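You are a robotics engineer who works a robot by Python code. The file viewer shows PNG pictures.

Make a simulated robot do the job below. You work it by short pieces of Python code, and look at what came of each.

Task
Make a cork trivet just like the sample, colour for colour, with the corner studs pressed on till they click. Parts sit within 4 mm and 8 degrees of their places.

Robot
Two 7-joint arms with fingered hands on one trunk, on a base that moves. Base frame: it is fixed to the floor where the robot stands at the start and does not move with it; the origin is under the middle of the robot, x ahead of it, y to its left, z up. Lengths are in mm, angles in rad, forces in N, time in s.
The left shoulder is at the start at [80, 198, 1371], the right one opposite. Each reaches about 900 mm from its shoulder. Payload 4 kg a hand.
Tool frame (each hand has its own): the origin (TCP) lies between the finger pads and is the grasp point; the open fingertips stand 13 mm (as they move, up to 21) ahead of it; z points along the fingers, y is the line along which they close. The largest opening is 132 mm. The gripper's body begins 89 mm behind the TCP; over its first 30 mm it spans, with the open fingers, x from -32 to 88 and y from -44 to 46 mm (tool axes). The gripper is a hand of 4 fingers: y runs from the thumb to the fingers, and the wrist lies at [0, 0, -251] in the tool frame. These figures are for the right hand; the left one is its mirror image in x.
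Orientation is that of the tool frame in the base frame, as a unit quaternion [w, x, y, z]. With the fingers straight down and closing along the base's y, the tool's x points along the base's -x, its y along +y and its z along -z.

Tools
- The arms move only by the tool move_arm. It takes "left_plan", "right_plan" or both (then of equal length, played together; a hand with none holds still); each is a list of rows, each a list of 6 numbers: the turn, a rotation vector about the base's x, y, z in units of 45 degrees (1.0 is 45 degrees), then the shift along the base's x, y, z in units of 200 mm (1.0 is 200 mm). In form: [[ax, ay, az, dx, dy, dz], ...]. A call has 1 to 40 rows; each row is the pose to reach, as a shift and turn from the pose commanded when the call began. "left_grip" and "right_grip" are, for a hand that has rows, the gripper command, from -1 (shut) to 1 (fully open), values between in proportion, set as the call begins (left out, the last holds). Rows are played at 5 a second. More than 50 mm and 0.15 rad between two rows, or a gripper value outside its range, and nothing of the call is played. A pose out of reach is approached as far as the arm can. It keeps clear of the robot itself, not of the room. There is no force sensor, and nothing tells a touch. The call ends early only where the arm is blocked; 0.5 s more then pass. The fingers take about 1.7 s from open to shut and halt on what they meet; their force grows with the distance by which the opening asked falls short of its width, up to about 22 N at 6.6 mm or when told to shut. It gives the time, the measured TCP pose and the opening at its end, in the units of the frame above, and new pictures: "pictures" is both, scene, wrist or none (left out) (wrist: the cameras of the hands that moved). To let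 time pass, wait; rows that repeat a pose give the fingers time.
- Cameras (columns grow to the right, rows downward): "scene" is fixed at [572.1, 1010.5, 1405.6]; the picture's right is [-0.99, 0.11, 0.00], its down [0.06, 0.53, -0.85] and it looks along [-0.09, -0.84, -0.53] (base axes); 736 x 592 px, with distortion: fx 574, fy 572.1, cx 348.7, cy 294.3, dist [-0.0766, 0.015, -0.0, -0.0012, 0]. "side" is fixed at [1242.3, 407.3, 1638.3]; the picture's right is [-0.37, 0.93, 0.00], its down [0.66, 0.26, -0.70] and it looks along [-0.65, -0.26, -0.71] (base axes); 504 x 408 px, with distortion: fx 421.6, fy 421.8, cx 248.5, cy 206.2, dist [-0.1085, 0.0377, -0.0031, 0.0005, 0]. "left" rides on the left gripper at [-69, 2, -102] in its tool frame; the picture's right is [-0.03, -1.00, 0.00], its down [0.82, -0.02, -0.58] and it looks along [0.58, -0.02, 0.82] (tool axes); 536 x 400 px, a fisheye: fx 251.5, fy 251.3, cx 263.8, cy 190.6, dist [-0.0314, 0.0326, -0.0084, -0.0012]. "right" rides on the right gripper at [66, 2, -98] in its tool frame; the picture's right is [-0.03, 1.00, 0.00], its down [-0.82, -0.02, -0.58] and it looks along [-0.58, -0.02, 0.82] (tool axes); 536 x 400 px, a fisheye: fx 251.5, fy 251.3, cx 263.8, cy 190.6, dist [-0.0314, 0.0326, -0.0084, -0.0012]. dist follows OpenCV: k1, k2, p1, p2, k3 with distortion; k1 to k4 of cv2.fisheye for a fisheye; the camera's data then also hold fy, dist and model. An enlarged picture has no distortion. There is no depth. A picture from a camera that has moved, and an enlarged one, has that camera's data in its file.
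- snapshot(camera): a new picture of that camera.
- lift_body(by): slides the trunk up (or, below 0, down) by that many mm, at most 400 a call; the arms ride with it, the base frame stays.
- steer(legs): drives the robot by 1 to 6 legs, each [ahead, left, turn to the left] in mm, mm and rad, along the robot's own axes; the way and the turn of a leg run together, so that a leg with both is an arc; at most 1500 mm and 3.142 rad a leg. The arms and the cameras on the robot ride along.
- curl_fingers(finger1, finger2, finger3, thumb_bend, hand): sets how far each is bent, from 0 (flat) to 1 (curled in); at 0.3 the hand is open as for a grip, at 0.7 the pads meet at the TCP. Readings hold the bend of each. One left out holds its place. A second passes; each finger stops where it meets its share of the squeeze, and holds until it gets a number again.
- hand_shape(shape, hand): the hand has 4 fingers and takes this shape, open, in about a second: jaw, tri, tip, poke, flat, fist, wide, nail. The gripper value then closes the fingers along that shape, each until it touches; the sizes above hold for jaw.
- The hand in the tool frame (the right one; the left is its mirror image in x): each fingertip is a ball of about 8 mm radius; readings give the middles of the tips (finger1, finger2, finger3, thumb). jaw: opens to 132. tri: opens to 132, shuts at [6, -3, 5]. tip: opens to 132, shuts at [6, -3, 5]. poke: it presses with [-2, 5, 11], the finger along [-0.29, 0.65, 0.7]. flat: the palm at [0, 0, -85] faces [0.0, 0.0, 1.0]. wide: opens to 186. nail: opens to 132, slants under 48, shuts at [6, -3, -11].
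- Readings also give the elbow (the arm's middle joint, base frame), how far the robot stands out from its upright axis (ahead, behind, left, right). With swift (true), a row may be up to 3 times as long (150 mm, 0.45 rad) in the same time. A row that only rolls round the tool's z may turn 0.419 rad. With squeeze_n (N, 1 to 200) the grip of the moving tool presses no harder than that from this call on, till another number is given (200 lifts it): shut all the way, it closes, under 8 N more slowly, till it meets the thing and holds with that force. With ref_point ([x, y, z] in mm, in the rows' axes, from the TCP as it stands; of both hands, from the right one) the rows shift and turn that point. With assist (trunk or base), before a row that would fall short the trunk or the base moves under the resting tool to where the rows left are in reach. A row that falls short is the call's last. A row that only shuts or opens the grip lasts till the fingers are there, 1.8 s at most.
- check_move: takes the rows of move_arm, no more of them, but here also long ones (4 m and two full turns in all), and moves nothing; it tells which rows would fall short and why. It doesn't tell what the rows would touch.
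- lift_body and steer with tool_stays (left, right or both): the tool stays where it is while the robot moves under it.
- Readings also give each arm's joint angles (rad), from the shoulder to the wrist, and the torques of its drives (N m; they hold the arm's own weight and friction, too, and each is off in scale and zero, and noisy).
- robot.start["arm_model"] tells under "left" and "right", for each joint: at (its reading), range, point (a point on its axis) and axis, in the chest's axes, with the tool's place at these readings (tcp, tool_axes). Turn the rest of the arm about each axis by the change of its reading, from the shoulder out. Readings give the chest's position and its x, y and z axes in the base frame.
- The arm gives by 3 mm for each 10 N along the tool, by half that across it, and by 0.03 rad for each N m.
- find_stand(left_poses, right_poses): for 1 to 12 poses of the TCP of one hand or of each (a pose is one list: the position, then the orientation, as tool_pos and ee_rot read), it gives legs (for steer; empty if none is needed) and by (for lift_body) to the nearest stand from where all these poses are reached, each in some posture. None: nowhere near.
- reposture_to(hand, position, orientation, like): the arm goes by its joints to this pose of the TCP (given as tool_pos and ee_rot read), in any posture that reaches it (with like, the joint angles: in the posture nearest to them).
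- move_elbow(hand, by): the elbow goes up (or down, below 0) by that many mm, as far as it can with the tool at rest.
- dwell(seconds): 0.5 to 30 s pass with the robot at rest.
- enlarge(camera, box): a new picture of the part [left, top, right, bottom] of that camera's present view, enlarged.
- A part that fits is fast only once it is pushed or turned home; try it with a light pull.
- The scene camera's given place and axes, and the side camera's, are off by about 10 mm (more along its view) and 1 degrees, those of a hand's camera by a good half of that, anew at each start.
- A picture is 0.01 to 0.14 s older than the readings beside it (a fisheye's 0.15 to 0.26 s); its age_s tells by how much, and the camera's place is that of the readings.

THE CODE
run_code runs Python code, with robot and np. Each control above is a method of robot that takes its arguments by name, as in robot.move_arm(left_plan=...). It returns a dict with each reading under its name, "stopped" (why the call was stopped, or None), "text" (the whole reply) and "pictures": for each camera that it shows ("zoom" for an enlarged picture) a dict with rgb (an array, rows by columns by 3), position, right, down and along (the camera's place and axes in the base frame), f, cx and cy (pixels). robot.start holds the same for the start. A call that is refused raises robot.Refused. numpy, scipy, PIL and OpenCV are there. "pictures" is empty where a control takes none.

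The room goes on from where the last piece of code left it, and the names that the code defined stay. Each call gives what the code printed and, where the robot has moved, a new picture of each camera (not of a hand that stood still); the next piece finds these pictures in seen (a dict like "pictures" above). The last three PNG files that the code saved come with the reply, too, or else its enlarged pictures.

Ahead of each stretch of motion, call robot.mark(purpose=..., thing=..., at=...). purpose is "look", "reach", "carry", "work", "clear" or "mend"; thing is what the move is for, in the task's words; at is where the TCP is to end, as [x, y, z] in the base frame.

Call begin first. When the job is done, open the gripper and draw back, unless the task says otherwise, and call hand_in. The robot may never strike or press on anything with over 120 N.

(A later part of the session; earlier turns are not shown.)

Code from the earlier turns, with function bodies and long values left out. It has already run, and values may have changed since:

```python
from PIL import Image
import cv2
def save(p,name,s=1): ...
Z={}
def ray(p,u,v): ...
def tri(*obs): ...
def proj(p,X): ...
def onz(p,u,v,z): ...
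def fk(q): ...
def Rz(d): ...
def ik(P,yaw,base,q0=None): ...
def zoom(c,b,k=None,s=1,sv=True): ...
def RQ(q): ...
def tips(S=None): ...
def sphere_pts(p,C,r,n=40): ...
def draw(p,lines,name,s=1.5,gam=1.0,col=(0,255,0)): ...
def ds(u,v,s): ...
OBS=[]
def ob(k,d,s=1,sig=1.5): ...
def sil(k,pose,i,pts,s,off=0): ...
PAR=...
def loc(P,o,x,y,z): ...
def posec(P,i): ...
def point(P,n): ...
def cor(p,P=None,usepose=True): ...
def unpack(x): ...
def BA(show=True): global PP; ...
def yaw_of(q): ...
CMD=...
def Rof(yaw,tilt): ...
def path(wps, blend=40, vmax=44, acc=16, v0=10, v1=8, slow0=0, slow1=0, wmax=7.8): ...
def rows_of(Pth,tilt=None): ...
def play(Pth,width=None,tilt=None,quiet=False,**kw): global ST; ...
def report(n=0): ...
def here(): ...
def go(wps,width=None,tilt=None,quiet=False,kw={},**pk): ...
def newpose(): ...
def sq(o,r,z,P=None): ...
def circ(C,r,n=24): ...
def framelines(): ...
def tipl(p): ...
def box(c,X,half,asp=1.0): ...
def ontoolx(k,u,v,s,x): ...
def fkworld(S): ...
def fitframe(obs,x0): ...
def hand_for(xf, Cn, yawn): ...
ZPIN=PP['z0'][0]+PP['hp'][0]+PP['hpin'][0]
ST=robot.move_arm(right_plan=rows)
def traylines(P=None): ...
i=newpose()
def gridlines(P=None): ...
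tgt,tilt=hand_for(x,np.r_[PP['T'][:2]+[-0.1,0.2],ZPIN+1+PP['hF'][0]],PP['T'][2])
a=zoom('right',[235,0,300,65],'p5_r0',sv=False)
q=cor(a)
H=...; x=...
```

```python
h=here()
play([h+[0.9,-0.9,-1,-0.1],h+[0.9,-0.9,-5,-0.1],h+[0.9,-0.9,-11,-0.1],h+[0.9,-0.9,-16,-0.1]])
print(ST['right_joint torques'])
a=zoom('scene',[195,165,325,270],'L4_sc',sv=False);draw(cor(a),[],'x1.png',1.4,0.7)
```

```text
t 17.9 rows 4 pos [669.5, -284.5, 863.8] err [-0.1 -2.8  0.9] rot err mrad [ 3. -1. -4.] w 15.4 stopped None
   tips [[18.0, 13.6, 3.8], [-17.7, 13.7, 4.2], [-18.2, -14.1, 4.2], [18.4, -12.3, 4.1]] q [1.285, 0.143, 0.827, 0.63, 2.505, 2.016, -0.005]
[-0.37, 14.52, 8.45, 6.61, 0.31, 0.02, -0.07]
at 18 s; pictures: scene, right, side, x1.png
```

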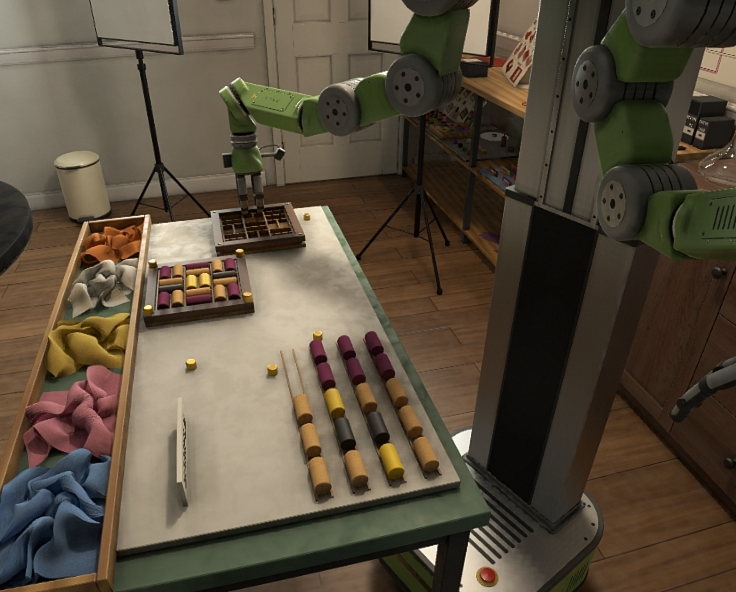

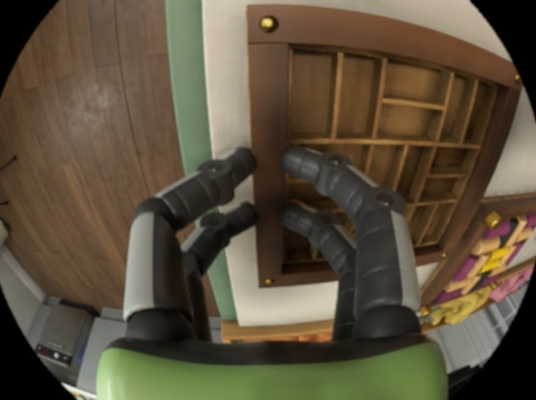

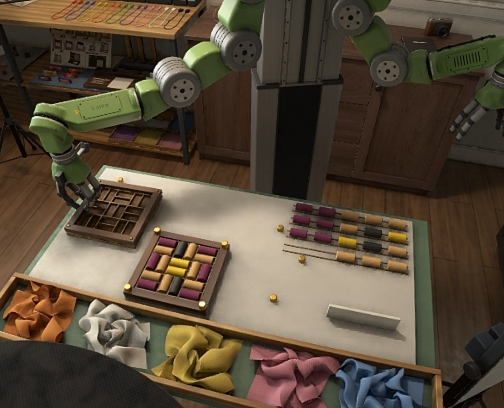

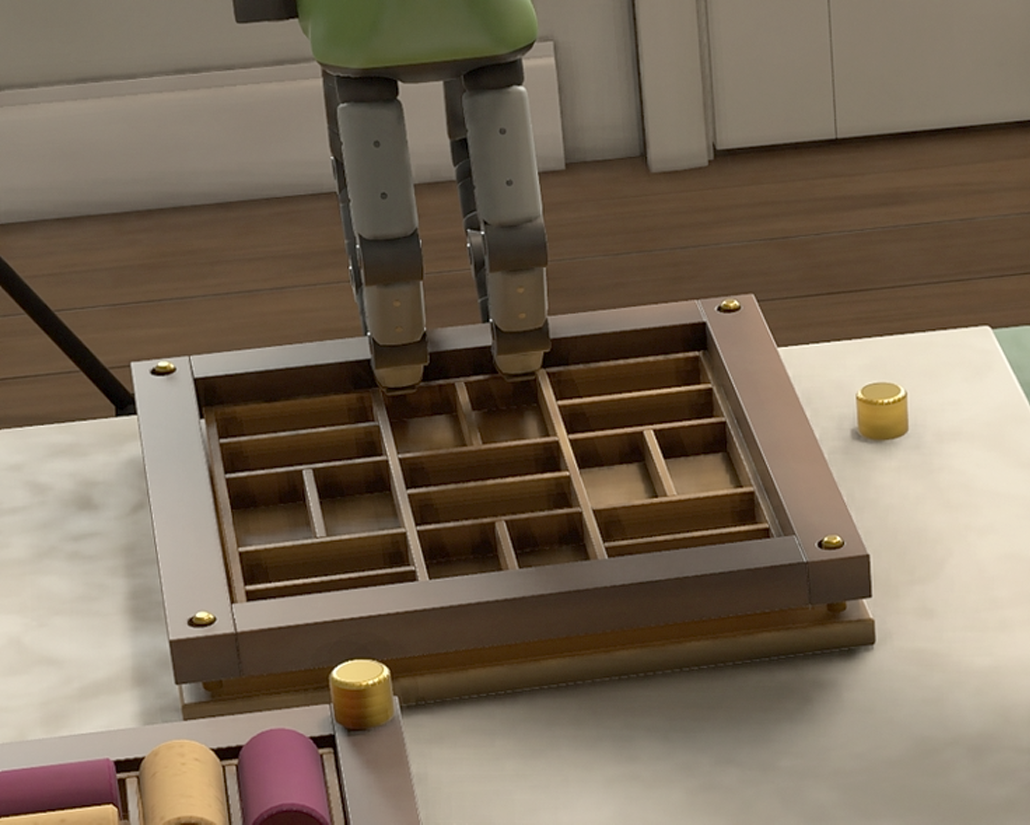

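```python
robot.mark(purpose='clear',thing='frame of the trivet',at=[float(v) for v in CMD['p']])
play([here()],width=27)
a=zoom('scene',[195,165,325,270],'L5_sc',sv=False);draw(cor(a),[],'x1.png',1.4,0.7)
CR,CL=10.6,44.0
def cyl(p,C,ax,r=None,Lh=None):
    r=r or CR;Lh=Lh or CL/2;C=np.array(C,float);ax=np.array(ax,float);u=np.cross(ax,[0,0,1.]);u/=np.linalg.norm(u);w=np.cross(u,ax)
    t=np.linspace(0,2*np.pi,30);ring=r*(np.outer(np.cos(t),u)+np.outer(np.sin(t),w))
    d=p['position']-C;d-=ax*(d@ax);D=np.linalg.norm(d);d/=D;e=np.cross(ax,d);Ls=[C+ax*Lh+ring,C-ax*Lh+ring]
    for s in (1,-1):
        o=C+d*r*r/D+s*e*r*np.sqrt(1-r*r/D/D);Ls.append(np.array([o+ax*k for k in np.linspace(-Lh,Lh,5)]))
    return Ls
RACK={(i,j):c for i,row in enumerate(['PPNNN','PPNKY','PPYKN','--NNN']) for j,c in enumerate(row) if c!='-'}
def rackpos(i,j): return loc(PP,'Rk',i*PP['rp'][0],PP['rp'][2]*(j+0.5)/5,CR)
def racklines(p): return [l for (i,j) in RACK for l in cyl(p,rackpos(i,j),Rz(PP['Rk'][2])@[0,1,0])]
a=zoom('side',[280,195,415,285],'rk2',sv=False);q=cor(a);draw(q,racklines(q),'x2.png',2.6,0.7)
q=cor(Z['v']);draw(q,racklines(q),'x3.png',1.8,0.7)
```

```text
t 19.2 rows 1 pos [669.5, -284.9, 863.7] err [-0.1 -3.2  0.8] rot err mrad [ 5.  1. -2.] w 27.1 stopped None
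   tips [[18.2, 20.8, 4.7], [-17.7, 20.5, 4.3], [-18.6, -20.7, 5.4], [17.8, -20.6, 5.2]] q [1.286, 0.147, 0.826, 0.628, 2.506, 2.016, -0.007]
at 19 s; pictures: scene, right, side, x1.png, x2.png, x3.png
```

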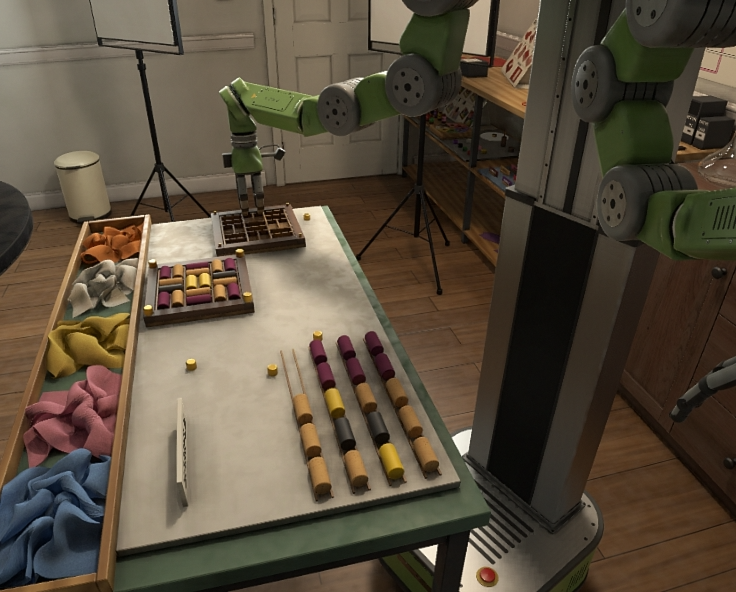

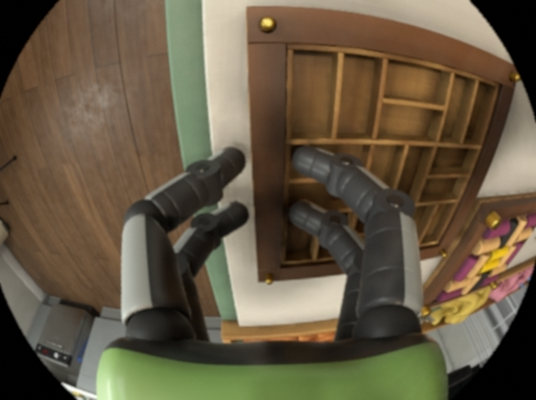

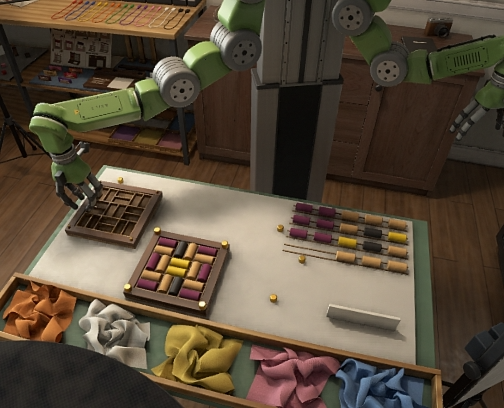

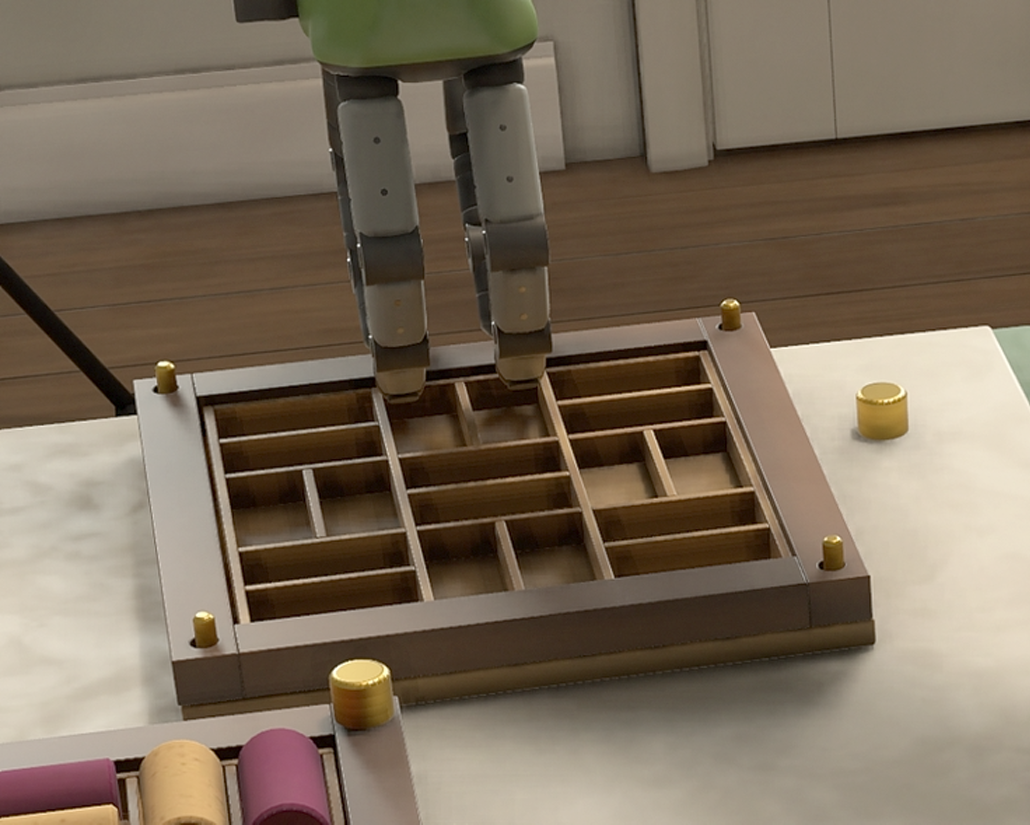

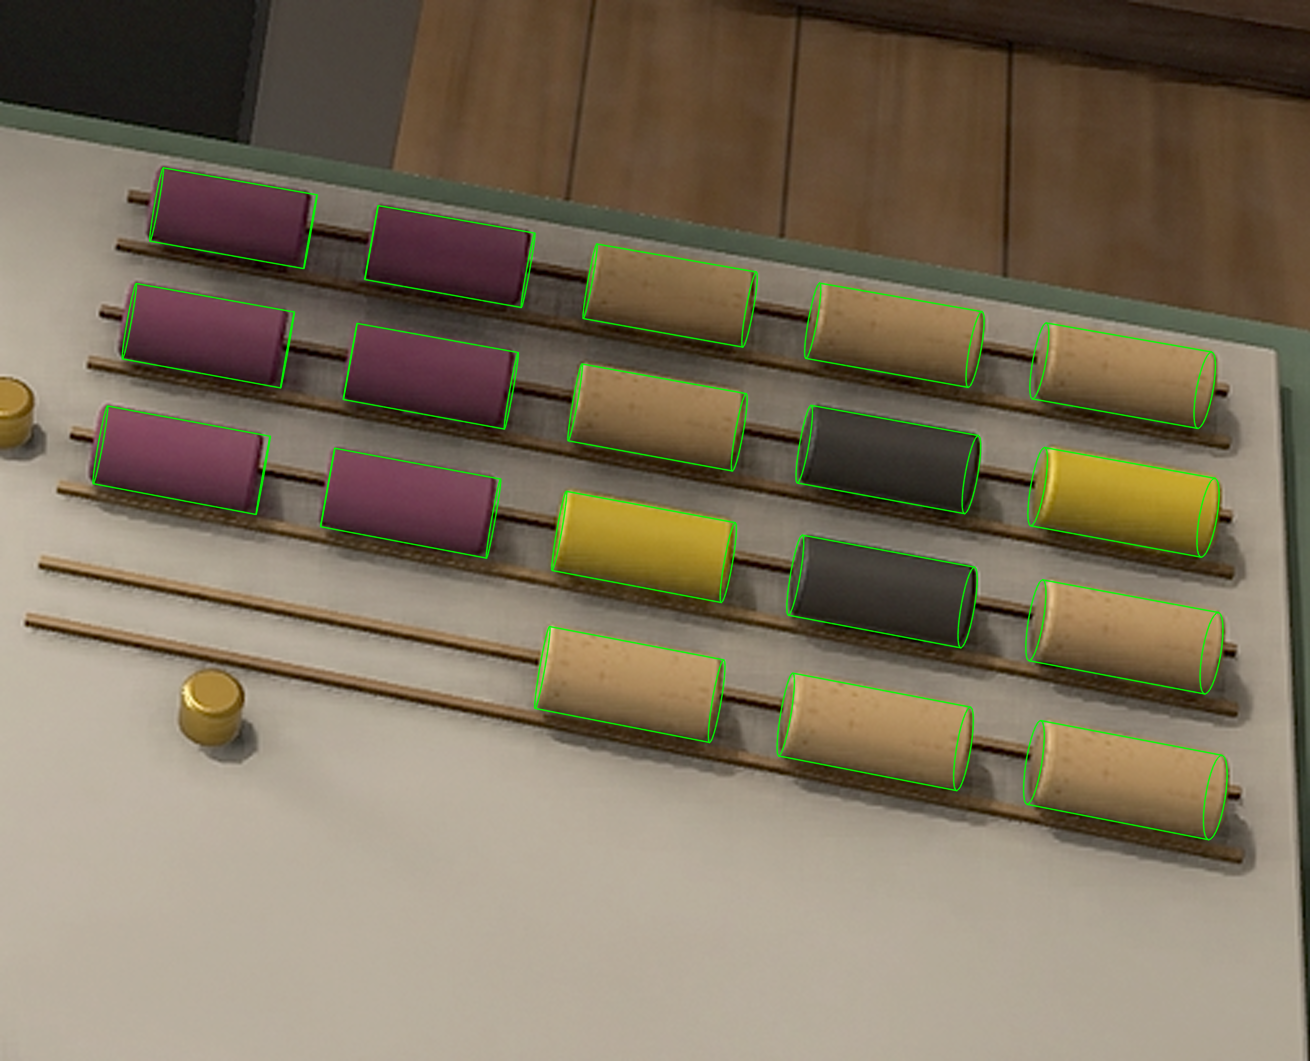

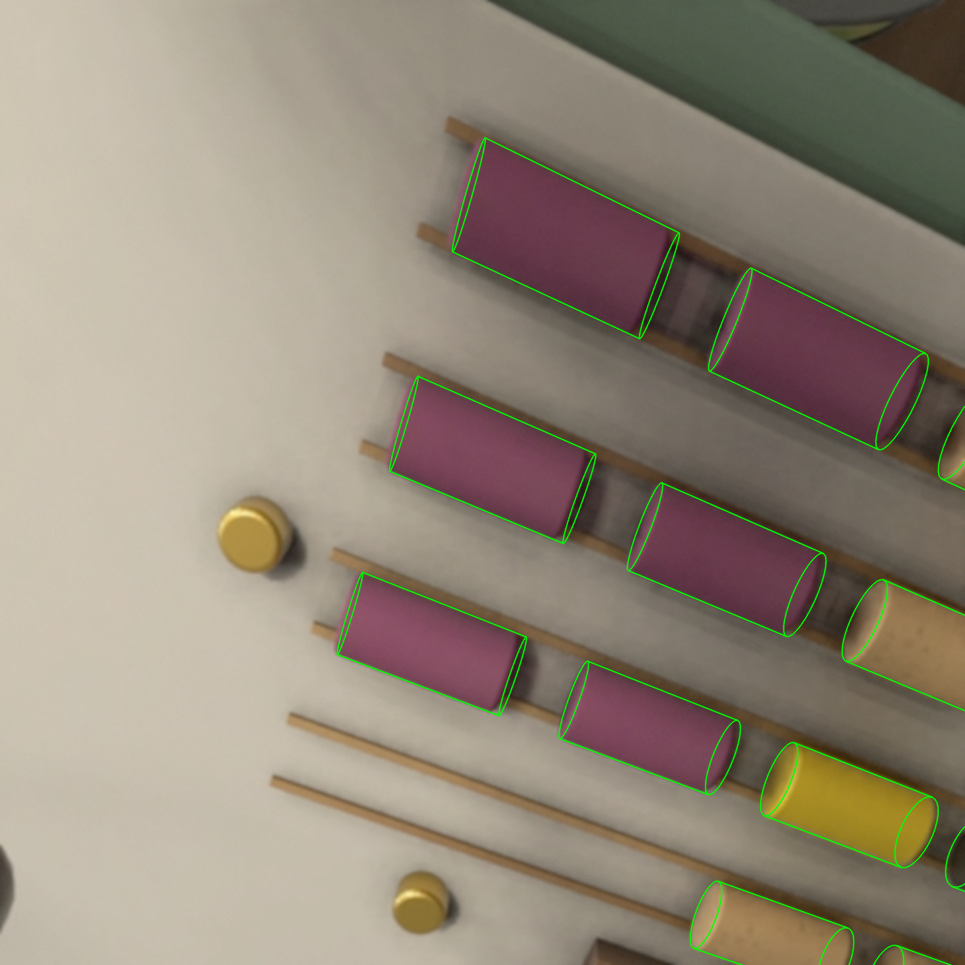

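```python
def rackpos(i,j): return loc(PP,'Rk',i*PP['rp'][0],PP['rp'][2]/2-0.2+61.7*(j-2),CR)
CL=43.6
i=newpose();print(i)
def ortho(p,o,xr,yr,z,s=6,gam=0.7,P=None):
    # top view in the axes of object o: rows run along x, columns along y
    P=P or PP
    xs=np.arange(xr[0],xr[1],1/s);ys=np.arange(yr[0],yr[1],1/s);X,Y=np.meshgrid(xs,ys,indexing='ij')
    W=np.c_[X.ravel(),Y.ravel(),0*X.ravel()]@Rz(P[o][2]).T+[P[o][0],P[o][1],P['z0'][0]+z]
    uv=proj(p,W).astype(np.float32)
    im=cv2.remap(p['rgb'],uv[:,0].reshape(X.shape),uv[:,1].reshape(X.shape),cv2.INTER_CUBIC)
    return (255*(im/255.)**gam).astype(np.uint8)
def handpic():
    p=robot.snapshot(camera='right')['pictures']['right'];p['cam']='right';p['tcp']=(np.array(ST['right_tool_pos']),np.array(ST['right_ee_rot']));return p
def gridover(im,xr,yr,s,b=50.93):
    im=im.copy()
    for k in range(4):
        c=(k-1.5)*b
        cv2.line(im,(int(round((c-yr[0])*s)),0),(int(round((c-yr[0])*s)),im.shape[0]),(0,255,0),1)
        cv2.line(im,(0,int(round((c-xr[0])*s))),(im.shape[1],int(round((c-xr[0])*s))),(0,255,0),1)
    return im
zw=PP['hp'][0]+PP['hw'][0]
a=zoom('right',[262,5,440,183],'p5_a',sv=False);a['pose']=i;draw(cor(a),gridlines(),'x1.png',1.9,0.7)
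a=handpic();a['pose']=i;Z['p5_f']=a
Image.fromarray(gridover(ortho(cor(a),'T',(-100,100),(-100,100),zw,5),(-100,100),(-100,100),5)).save('x2.png')
Image.fromarray(np.hstack([gridover(ortho(cor(Z[k]),'T',(-100,100),(-100,100),zw,4),(-100,100),(-100,100),4) for k in ('b','e')])).save('x3.png')
```

```text
5
at 19 s; pictures: x1.png, x2.png, x3.png
```

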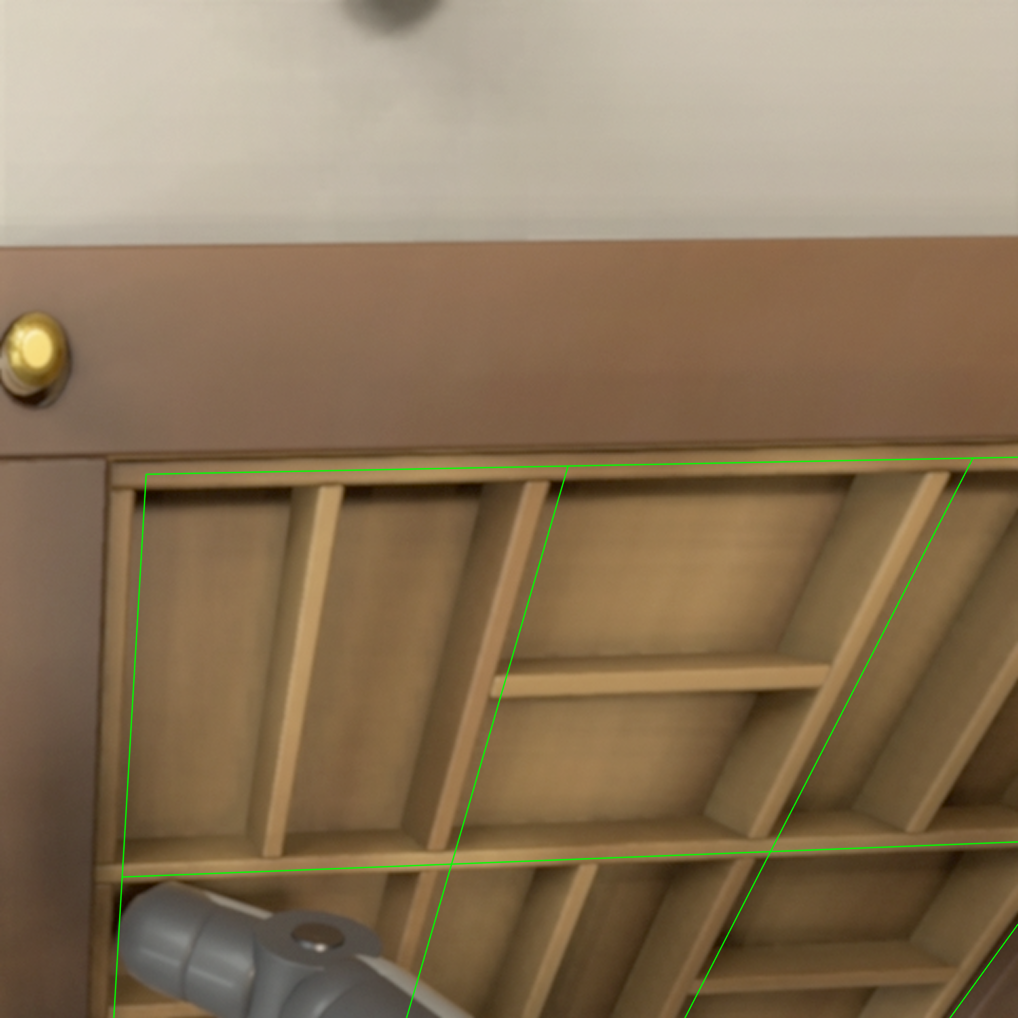

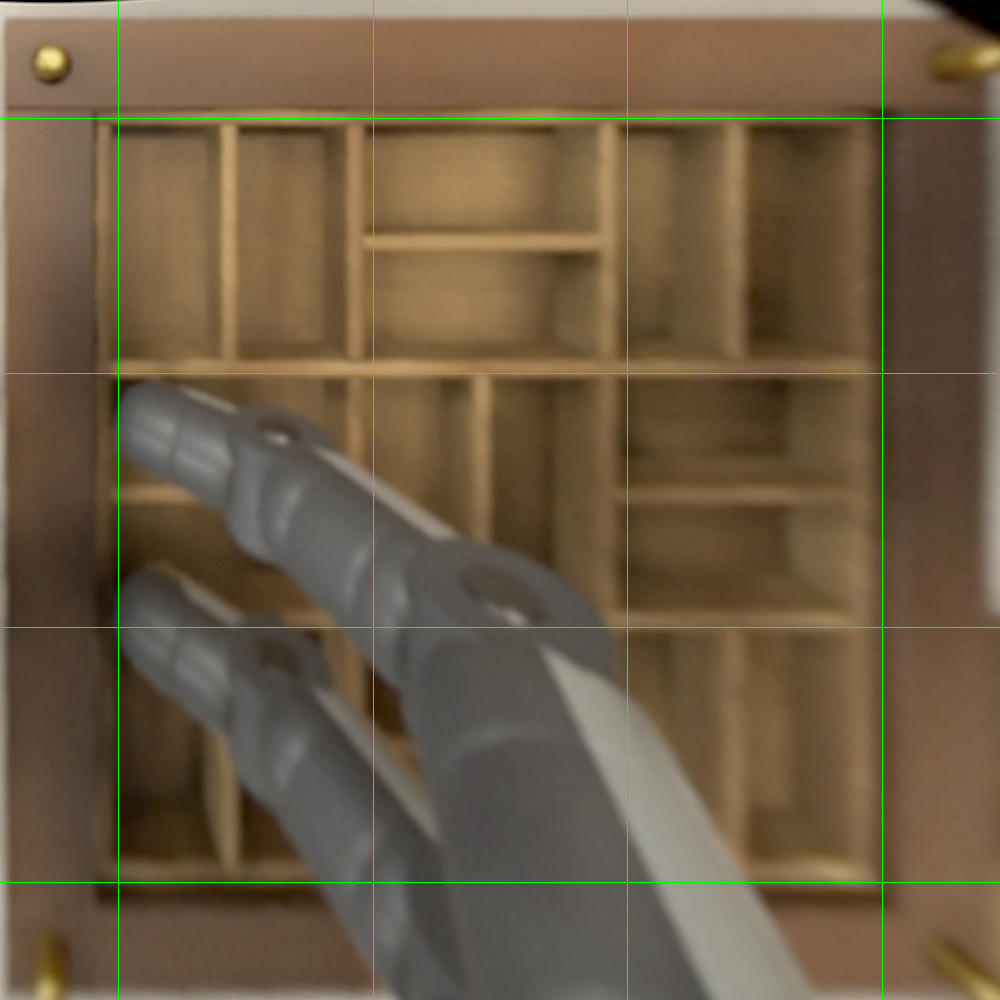

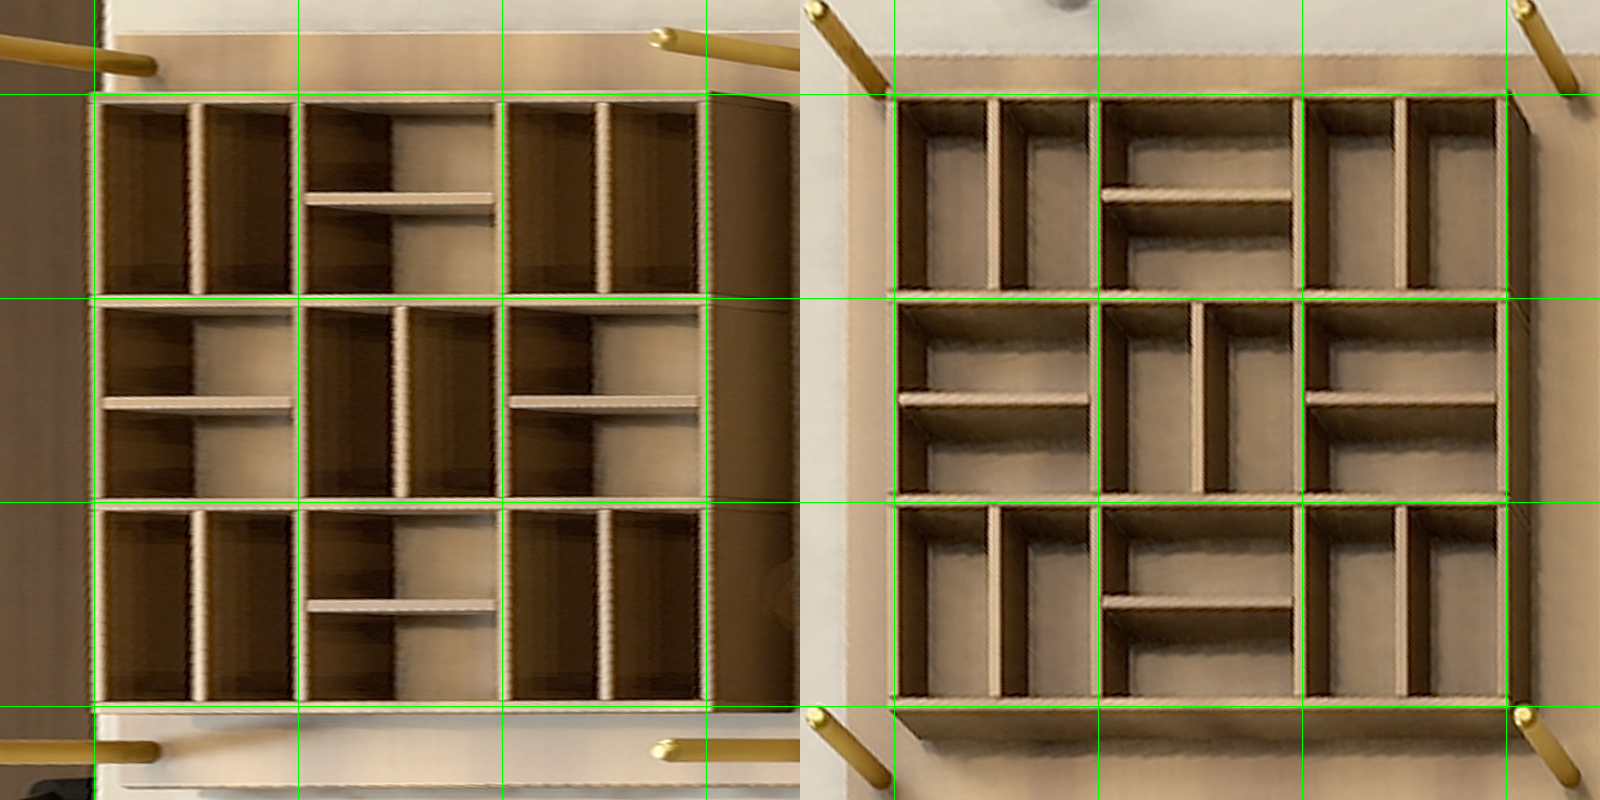

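```python
OFFR=np.array([2.0,2.0,-1.0])   # command minus true place, at the rack
YR=PP['Rk'][2]+90
C=rackpos(3,2);tgt=np.r_[C+OFFR+[0,0,6+34],YR];h=here()
robot.mark(purpose='reach',thing='natural cork',at=[float(v) for v in C+[0,0,6]])
Pth=path([[h[0],h[1],920,h[3]],[tgt[0],tgt[1],920,YR],tgt],blend=[(40,70),(80,28)],vmax=46,acc=14,v0=12,v1=5)
print(robot.check_move(right_plan=rows_of(Pth,[0,0])[0])['text'])
play(Pth,tilt=[0,0])
i=newpose();print(i)
a=zoom('right',[150,10,390,250],'p6_a',sv=False);a['pose']=i;q=cor(a);draw(q,racklines(q)+tipl(q),'x1.png',1.9,0.7)
a=zoom('side',box('side',C+[0,0,20],34,1.24),'p6_sd',sv=False);q=cor(a);draw(q,tipl(q),'x2.png',1.8,0.6)
a=zoom('scene',box('scene',C+[0,0,20],50,1.24),'p6_sc',sv=False);q=cor(a);draw(q,tipl(q),'x3.png',1.3,0.6)
```

```text
every row is in reach
right fingertips at the last pose, as now bent (base frame): [[558.0, 385.0, 879.0], [553.0, 421.0, 879.0], [595.0, 426.0, 879.0], [600.0, 391.0, 879.0]]
t 24.4 rows 19 pos [576.7, 403.3, 884.3] err [ 0.1 -5.9  0.4] rot err mrad [ 1.  2. -1.] w 26.1 stopped None
   tips [[17.9, 22.7, 6.0], [-17.8, 20.9, 6.2], [-18.6, -20.7, 5.4], [17.8, -20.6, 5.2]] q [-0.422, -0.051, 0.901, 0.897, 2.384, 2.171, 0.063]
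6
at 24 s; pictures: scene, right, side, x1.png, x2.png, x3.png
```

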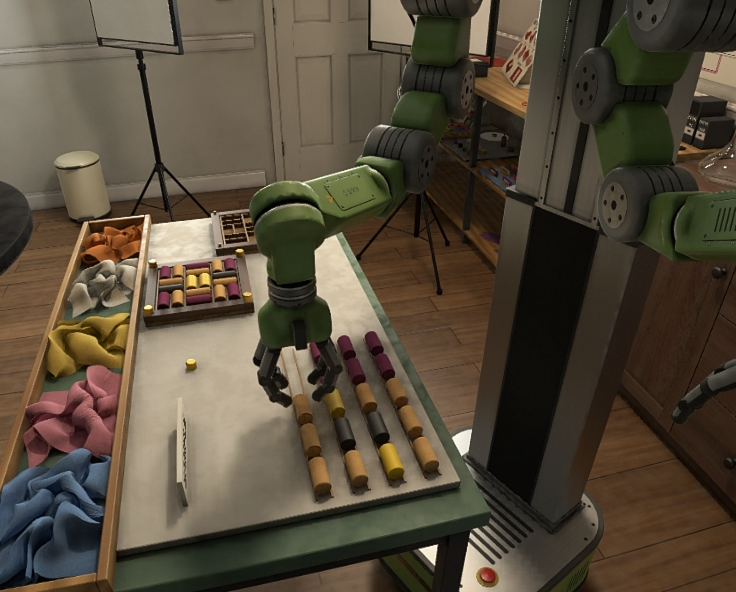

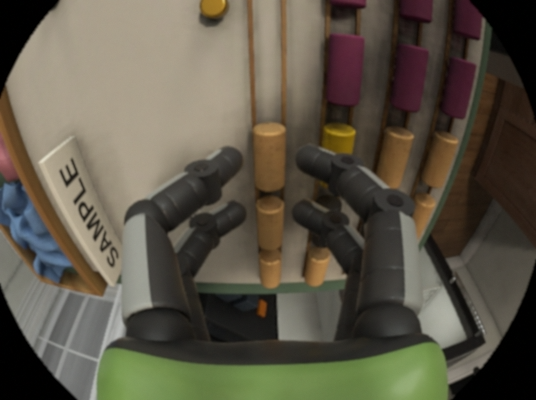

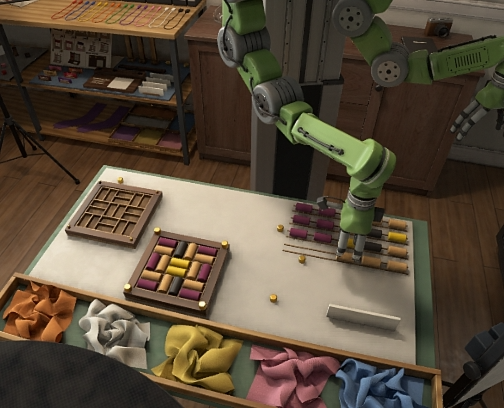

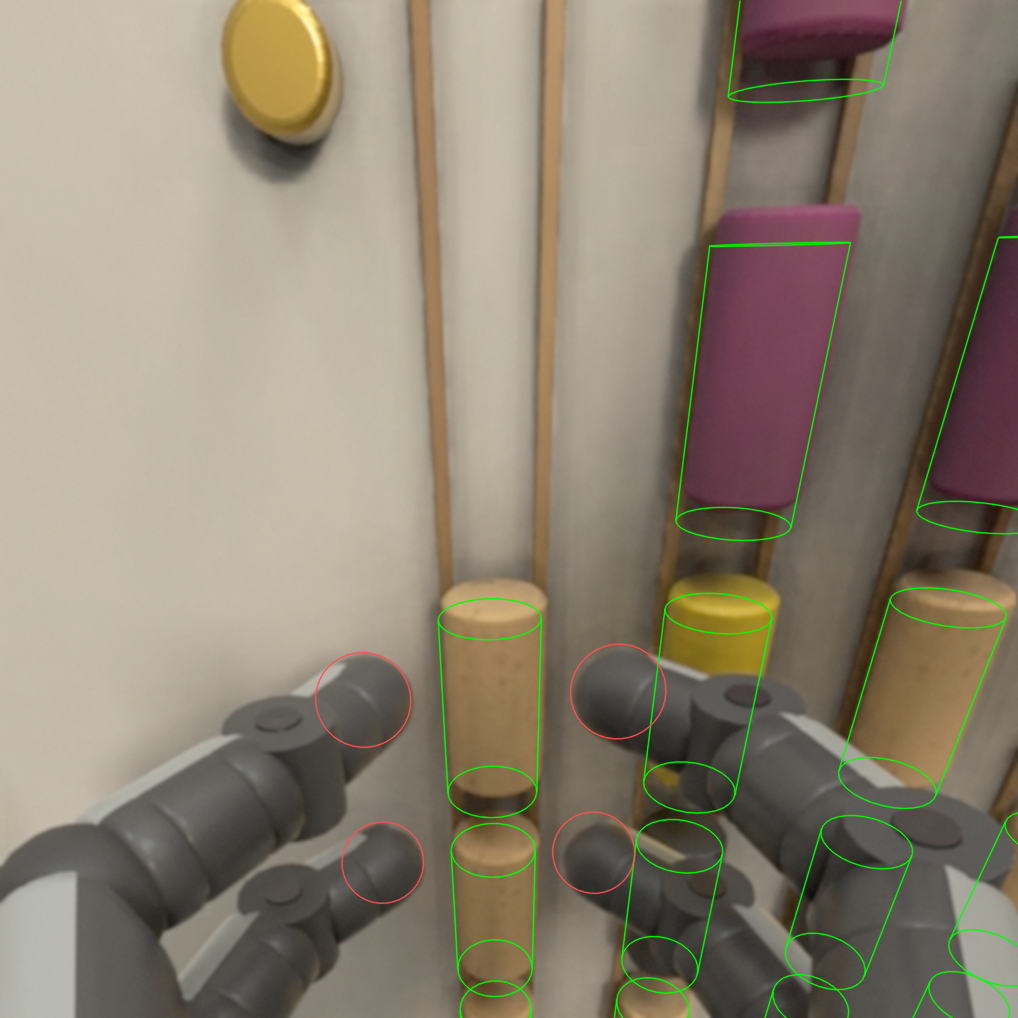

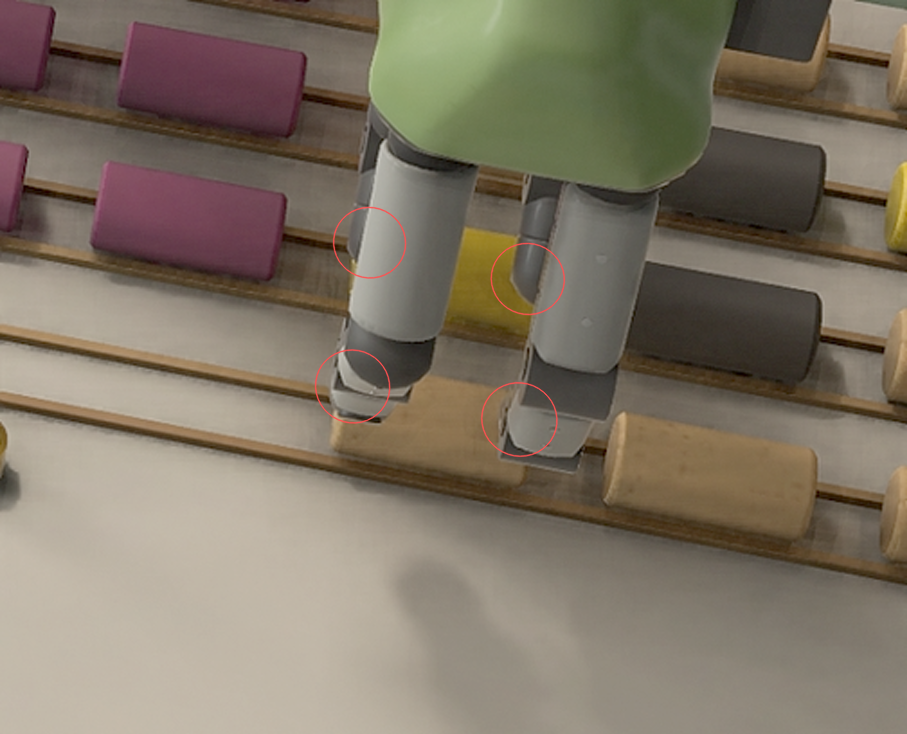

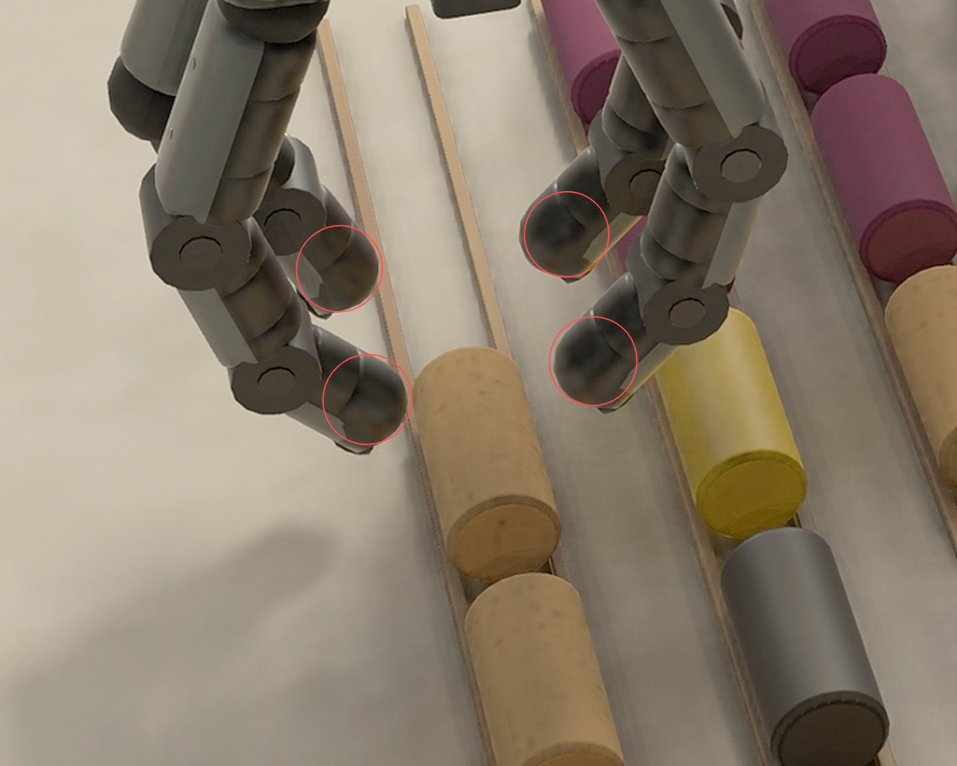

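```python
_point=point
def point(P,n):
    if n[0]=='G':
        a,b=int(n[1]),int(n[2]);B=P['b'][0];return loc(P,'T',(a-1.5)*B,(b-1.5)*B,P['hp'][0]+P['hw'][0])
    if n[0]=='C':
        i,j=int(n[1]),int(n[2]);c=P['ck'];return loc(P,'Rk',i*P['rp'][0],c[0]+c[1]*(j-2)+(c[2] if n[3]=='b' else -c[2]),CR)
    return _point(P,n)
PAR['b']=([50.9],[1]);PAR['ck']=([153,61.7,21.8],[.3,.1,.3])
def obortho(k,q,d,s,off=0,sig=1.0):
    for n,(u,v) in d.items():
        uv=proj(q,loc(PP,'T',v/s-100,(u-off)/s-100,zw))[0];OBS.append((k,n,uv[0],uv[1],sig))
obortho('p5_f',cor(Z['p5_f']),{'G00':(104,119),'G01':(356,118),'G02':(609,118),'G10':(103,369),'G11':(356,368),'G12':(609,368),'G13':(861,368),'G22':(609,619),'G23':(859,618),'G30':(105,869),'G33':(858,866)},5,sig=0.5)
obortho('b',cor(Z['b']),{'G11':(299,301),'G12':(502,301),'G21':(300,504),'G22':(503,504),'G01':(299,97),'G32':(503,707)},4)
obortho('e',cor(Z['e']),{'G11':(1095,296),'G12':(1298,296),'G21':(1096,499),'G22':(1299,499),'G01':(1095,93),'G32':(1299,703)},4,off=800)
ob('p4_r1',{'G11':(255,624),'G12':(487,614),'G01':(307,346),'G02':(591,338),'G03':(866,331),'G13':(709,607),'G23':(598,802),'p++':(563,992)},1.9,1.5)
ob('p6_a',{'st2':(277,62),'C32a':(493,599),'C22a':(724,596),'C12a':(955,591),'C33a':(495,838),'C21a':(790,208)},1.9,1.2)
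ob('p6_sc',{'t6_0':(563,236),'t6_1':(596,362),'t6_2':(364,401),'t6_3':(337,270)},1.3,2.5)
ob('p6_sd',{'t6_0':(384,236),'t6_1':(546,272)},1.8,2.5)
for i in range(2,7): PAR['pose%d'%i]=([0]*6,[2,3,2,.004,.004,.004])
PAR['pose1']=([0]*6,[2,2,2,.004,.004,.004])
BA()
for i in (2,4,5,6): print(i,posec(PP,i)[0])
t,R=posec(PP,6);print('cmd-true',CMD['p']-t,'cork in tool',R.T@(rackpos(3,2)-t),np.degrees(np.arctan2(-R[1,0],-R[0,0])))
```

```text
scene [-1.2677, 2.1217, 10.554, -0.0001, -0.0077, 0.001] +- [1.8 1.9 1.4]
side [4.3963, 0.6831, 11.9417, 0.0062, 0.0075, -0.0043] +- [2.1 2.3 2.1]
he [16.5582, -2.5979, -11.9592, -0.0053, -0.0065, -0.004] +- [0.4 0.4 0.4]
pose0 [0.9233, 1.2566, -1.1657, -0.0004, 0.0004, -0.0018] +- [1.1 1.3 0.8]
pose1 [1.0888, -2.2756, -0.4085, -0.0047, -0.0012, 0.0017] +- [1.  1.3 0.9]
z0 [833.73] +- [0.9]
F [690.63, 469.75, 6.46] +- [1.1 1.3 0.1]
T [656.18, -195.59, 8.33] +- [1.1 1.3 0.1]
S [759.13, 49.65, 7.4] +- [1.  1.3 0.1]
Rk [455.83, 236.02, 7.5] +- [1.  1.3 0.1]
s [87.23] +- [0.2]
o [96.42] +- [0.2]
fi [78.63] +- [0.2]
g [77.42] +- [0.3]
hF [13.39] +- [0.3]
hp [8.58] +- [0.4]
hw [10.54] +- [0.3]
hpin [21.45] +- [0.4]
hs [12.36] +- [0.3]
rp [46.76, 9.89, 306.24, 2.28] +- [0.1 0.1 0.6]
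st0 [537.72, -260.28] +- [1.3 1.8]
st1 [542.27, 228.78] +- [1.  1.3]
st2 [617.81, 308.46] +- [1.  1.3]
st3 [746.98, 279.87] +- [1.2 1.5]
sg0 [741.08, 401.71, 878.01] +- [1.1 1.4 1.1]
sg1 [720.87, 549.72, 877.84] +- [1.3 1.5 1.1]
rtip [8.06] +- [0.2]
pose2 [-0.7705, -0.9361, -0.1019, -0.0028, 0.0027, 0.0011] +- [1.  1.3 0.9]
pose3 [0.0, -0.0, 0.0, -0.0, -0.0, -0.0] +- [2. 3. 2.]
pose4 [-1.9114, 0.2255, 1.637, 0.0004, 0.0007, 0.0021] +- [1.1 1.5 1.2]
pose5 [0.4905, 1.8148, 1.5453, -0.0008, -0.0025, -0.0022] +- [1.1 1.4 0.9]
pose6 [0.4985, 2.0348, 1.1498, 0.0046, -0.0029, 0.0028] +- [1.  1.3 0.9]
b [50.75] +- [0.2]
ck [152.96, 61.78, 21.84] +- [0.3 0.1 0.3]
rms 0.6907769964876889
  out ('p2_sd', 't2_2') [-6.17 -3.94]
  out ('p2_sd', 't2_3') [-6.36  0.05]
  out ('p6_a', 'C21a') [-0.84  3.3 ]
sil [ 0.17 -0.34 -0.75 -0.57  0.32 -0.22 -0.68 -0.63  1.16  0.97  0.54  0.26 -0.2  -0.16  0.03  0.68]
2 [698.43 380.06 901.5 ]
4 [ 665.59 -283.57  897.04]
5 [ 669.99 -283.09  865.25]
6 [577.2  405.33 885.45]
cmd-true [-0.56  3.88 -1.59] cork in tool [-0.67  2.26 41.12] 97.54053664821762
at 24 s; pictures: none, as the robot has not moved
```

```python
def rackpos(i,j): c=PP['ck'];return loc(PP,'Rk',i*PP['rp'][0],c[0]+c[1]*(j-2),CR)
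OFFR=CMD['p']-t;YR=PP['Rk'][2]+90
C=rackpos(3,2);tgt=np.r_[C+OFFR+[0,0,6],YR]
go([[tgt[0],tgt[1],tgt[2]+22,YR],tgt],blend=8,vmax=14,v0=9,v1=5)
play([here()],width=0,squeeze_n=8)
def toolcam(p):
    # hand camera in the tool frame
    q=cor(p,usepose=False);R=RQ(p['tcp'][1]);q['position']=R.T@(q['position']-p['tcp'][0])
    for k in('right','down','along'): q[k]=R.T@q[k]
    return q
def cyl_t(q,C,r=CR,Lh=21.8):
    C=np.array(C,float);ax=np.array([1.,0,0]);return cyl(q,C,ax,r,Lh)
a=zoom('right',[205,120,335,250],'g1',sv=False);q=toolcam(a)
draw(q,cyl_t(q,[0,0,6])+[(sphere_pts(q,np.array(c),8),(255,80,80)) for c in ST['right_fingertips']],'x1.png',1.8,0.7)
a=zoom('scene',box('scene',C+[0,0,10],50,1.24),'tmp',sv=False);q=cor(a);draw(q,racklines(q),'x3.png',1.3,0.6)
```

```text
t 25.4 rows 3 pos [574.1, 406.1, 849.4] err [-0.3 -3.8  0.7] rot err mrad [-2.  4. -4.] w 26.1 stopped None
   tips [[17.5, 21.3, 6.3], [-17.8, 20.9, 6.2], [-18.6, -20.7, 5.4], [17.8, -20.6, 5.2]] q [-0.428, -0.012, 0.794, 0.885, 2.454, 2.051, 0.138]
t 26.3 rows 1 pos [574.1, 406.0, 849.0] err [-0.3 -3.9  0.3] rot err mrad [-2.  1. -4.] w 18.1 stopped None
   tips [[17.7, 17.0, 5.3], [-18.4, 16.2, 5.6], [-17.7, -16.6, 4.2], [17.6, -17.2, 4.5]] q [-0.428, -0.016, 0.794, 0.888, 2.456, 2.049, 0.14]
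at 26 s; pictures: scene, right, side, x1.png, x3.png
```

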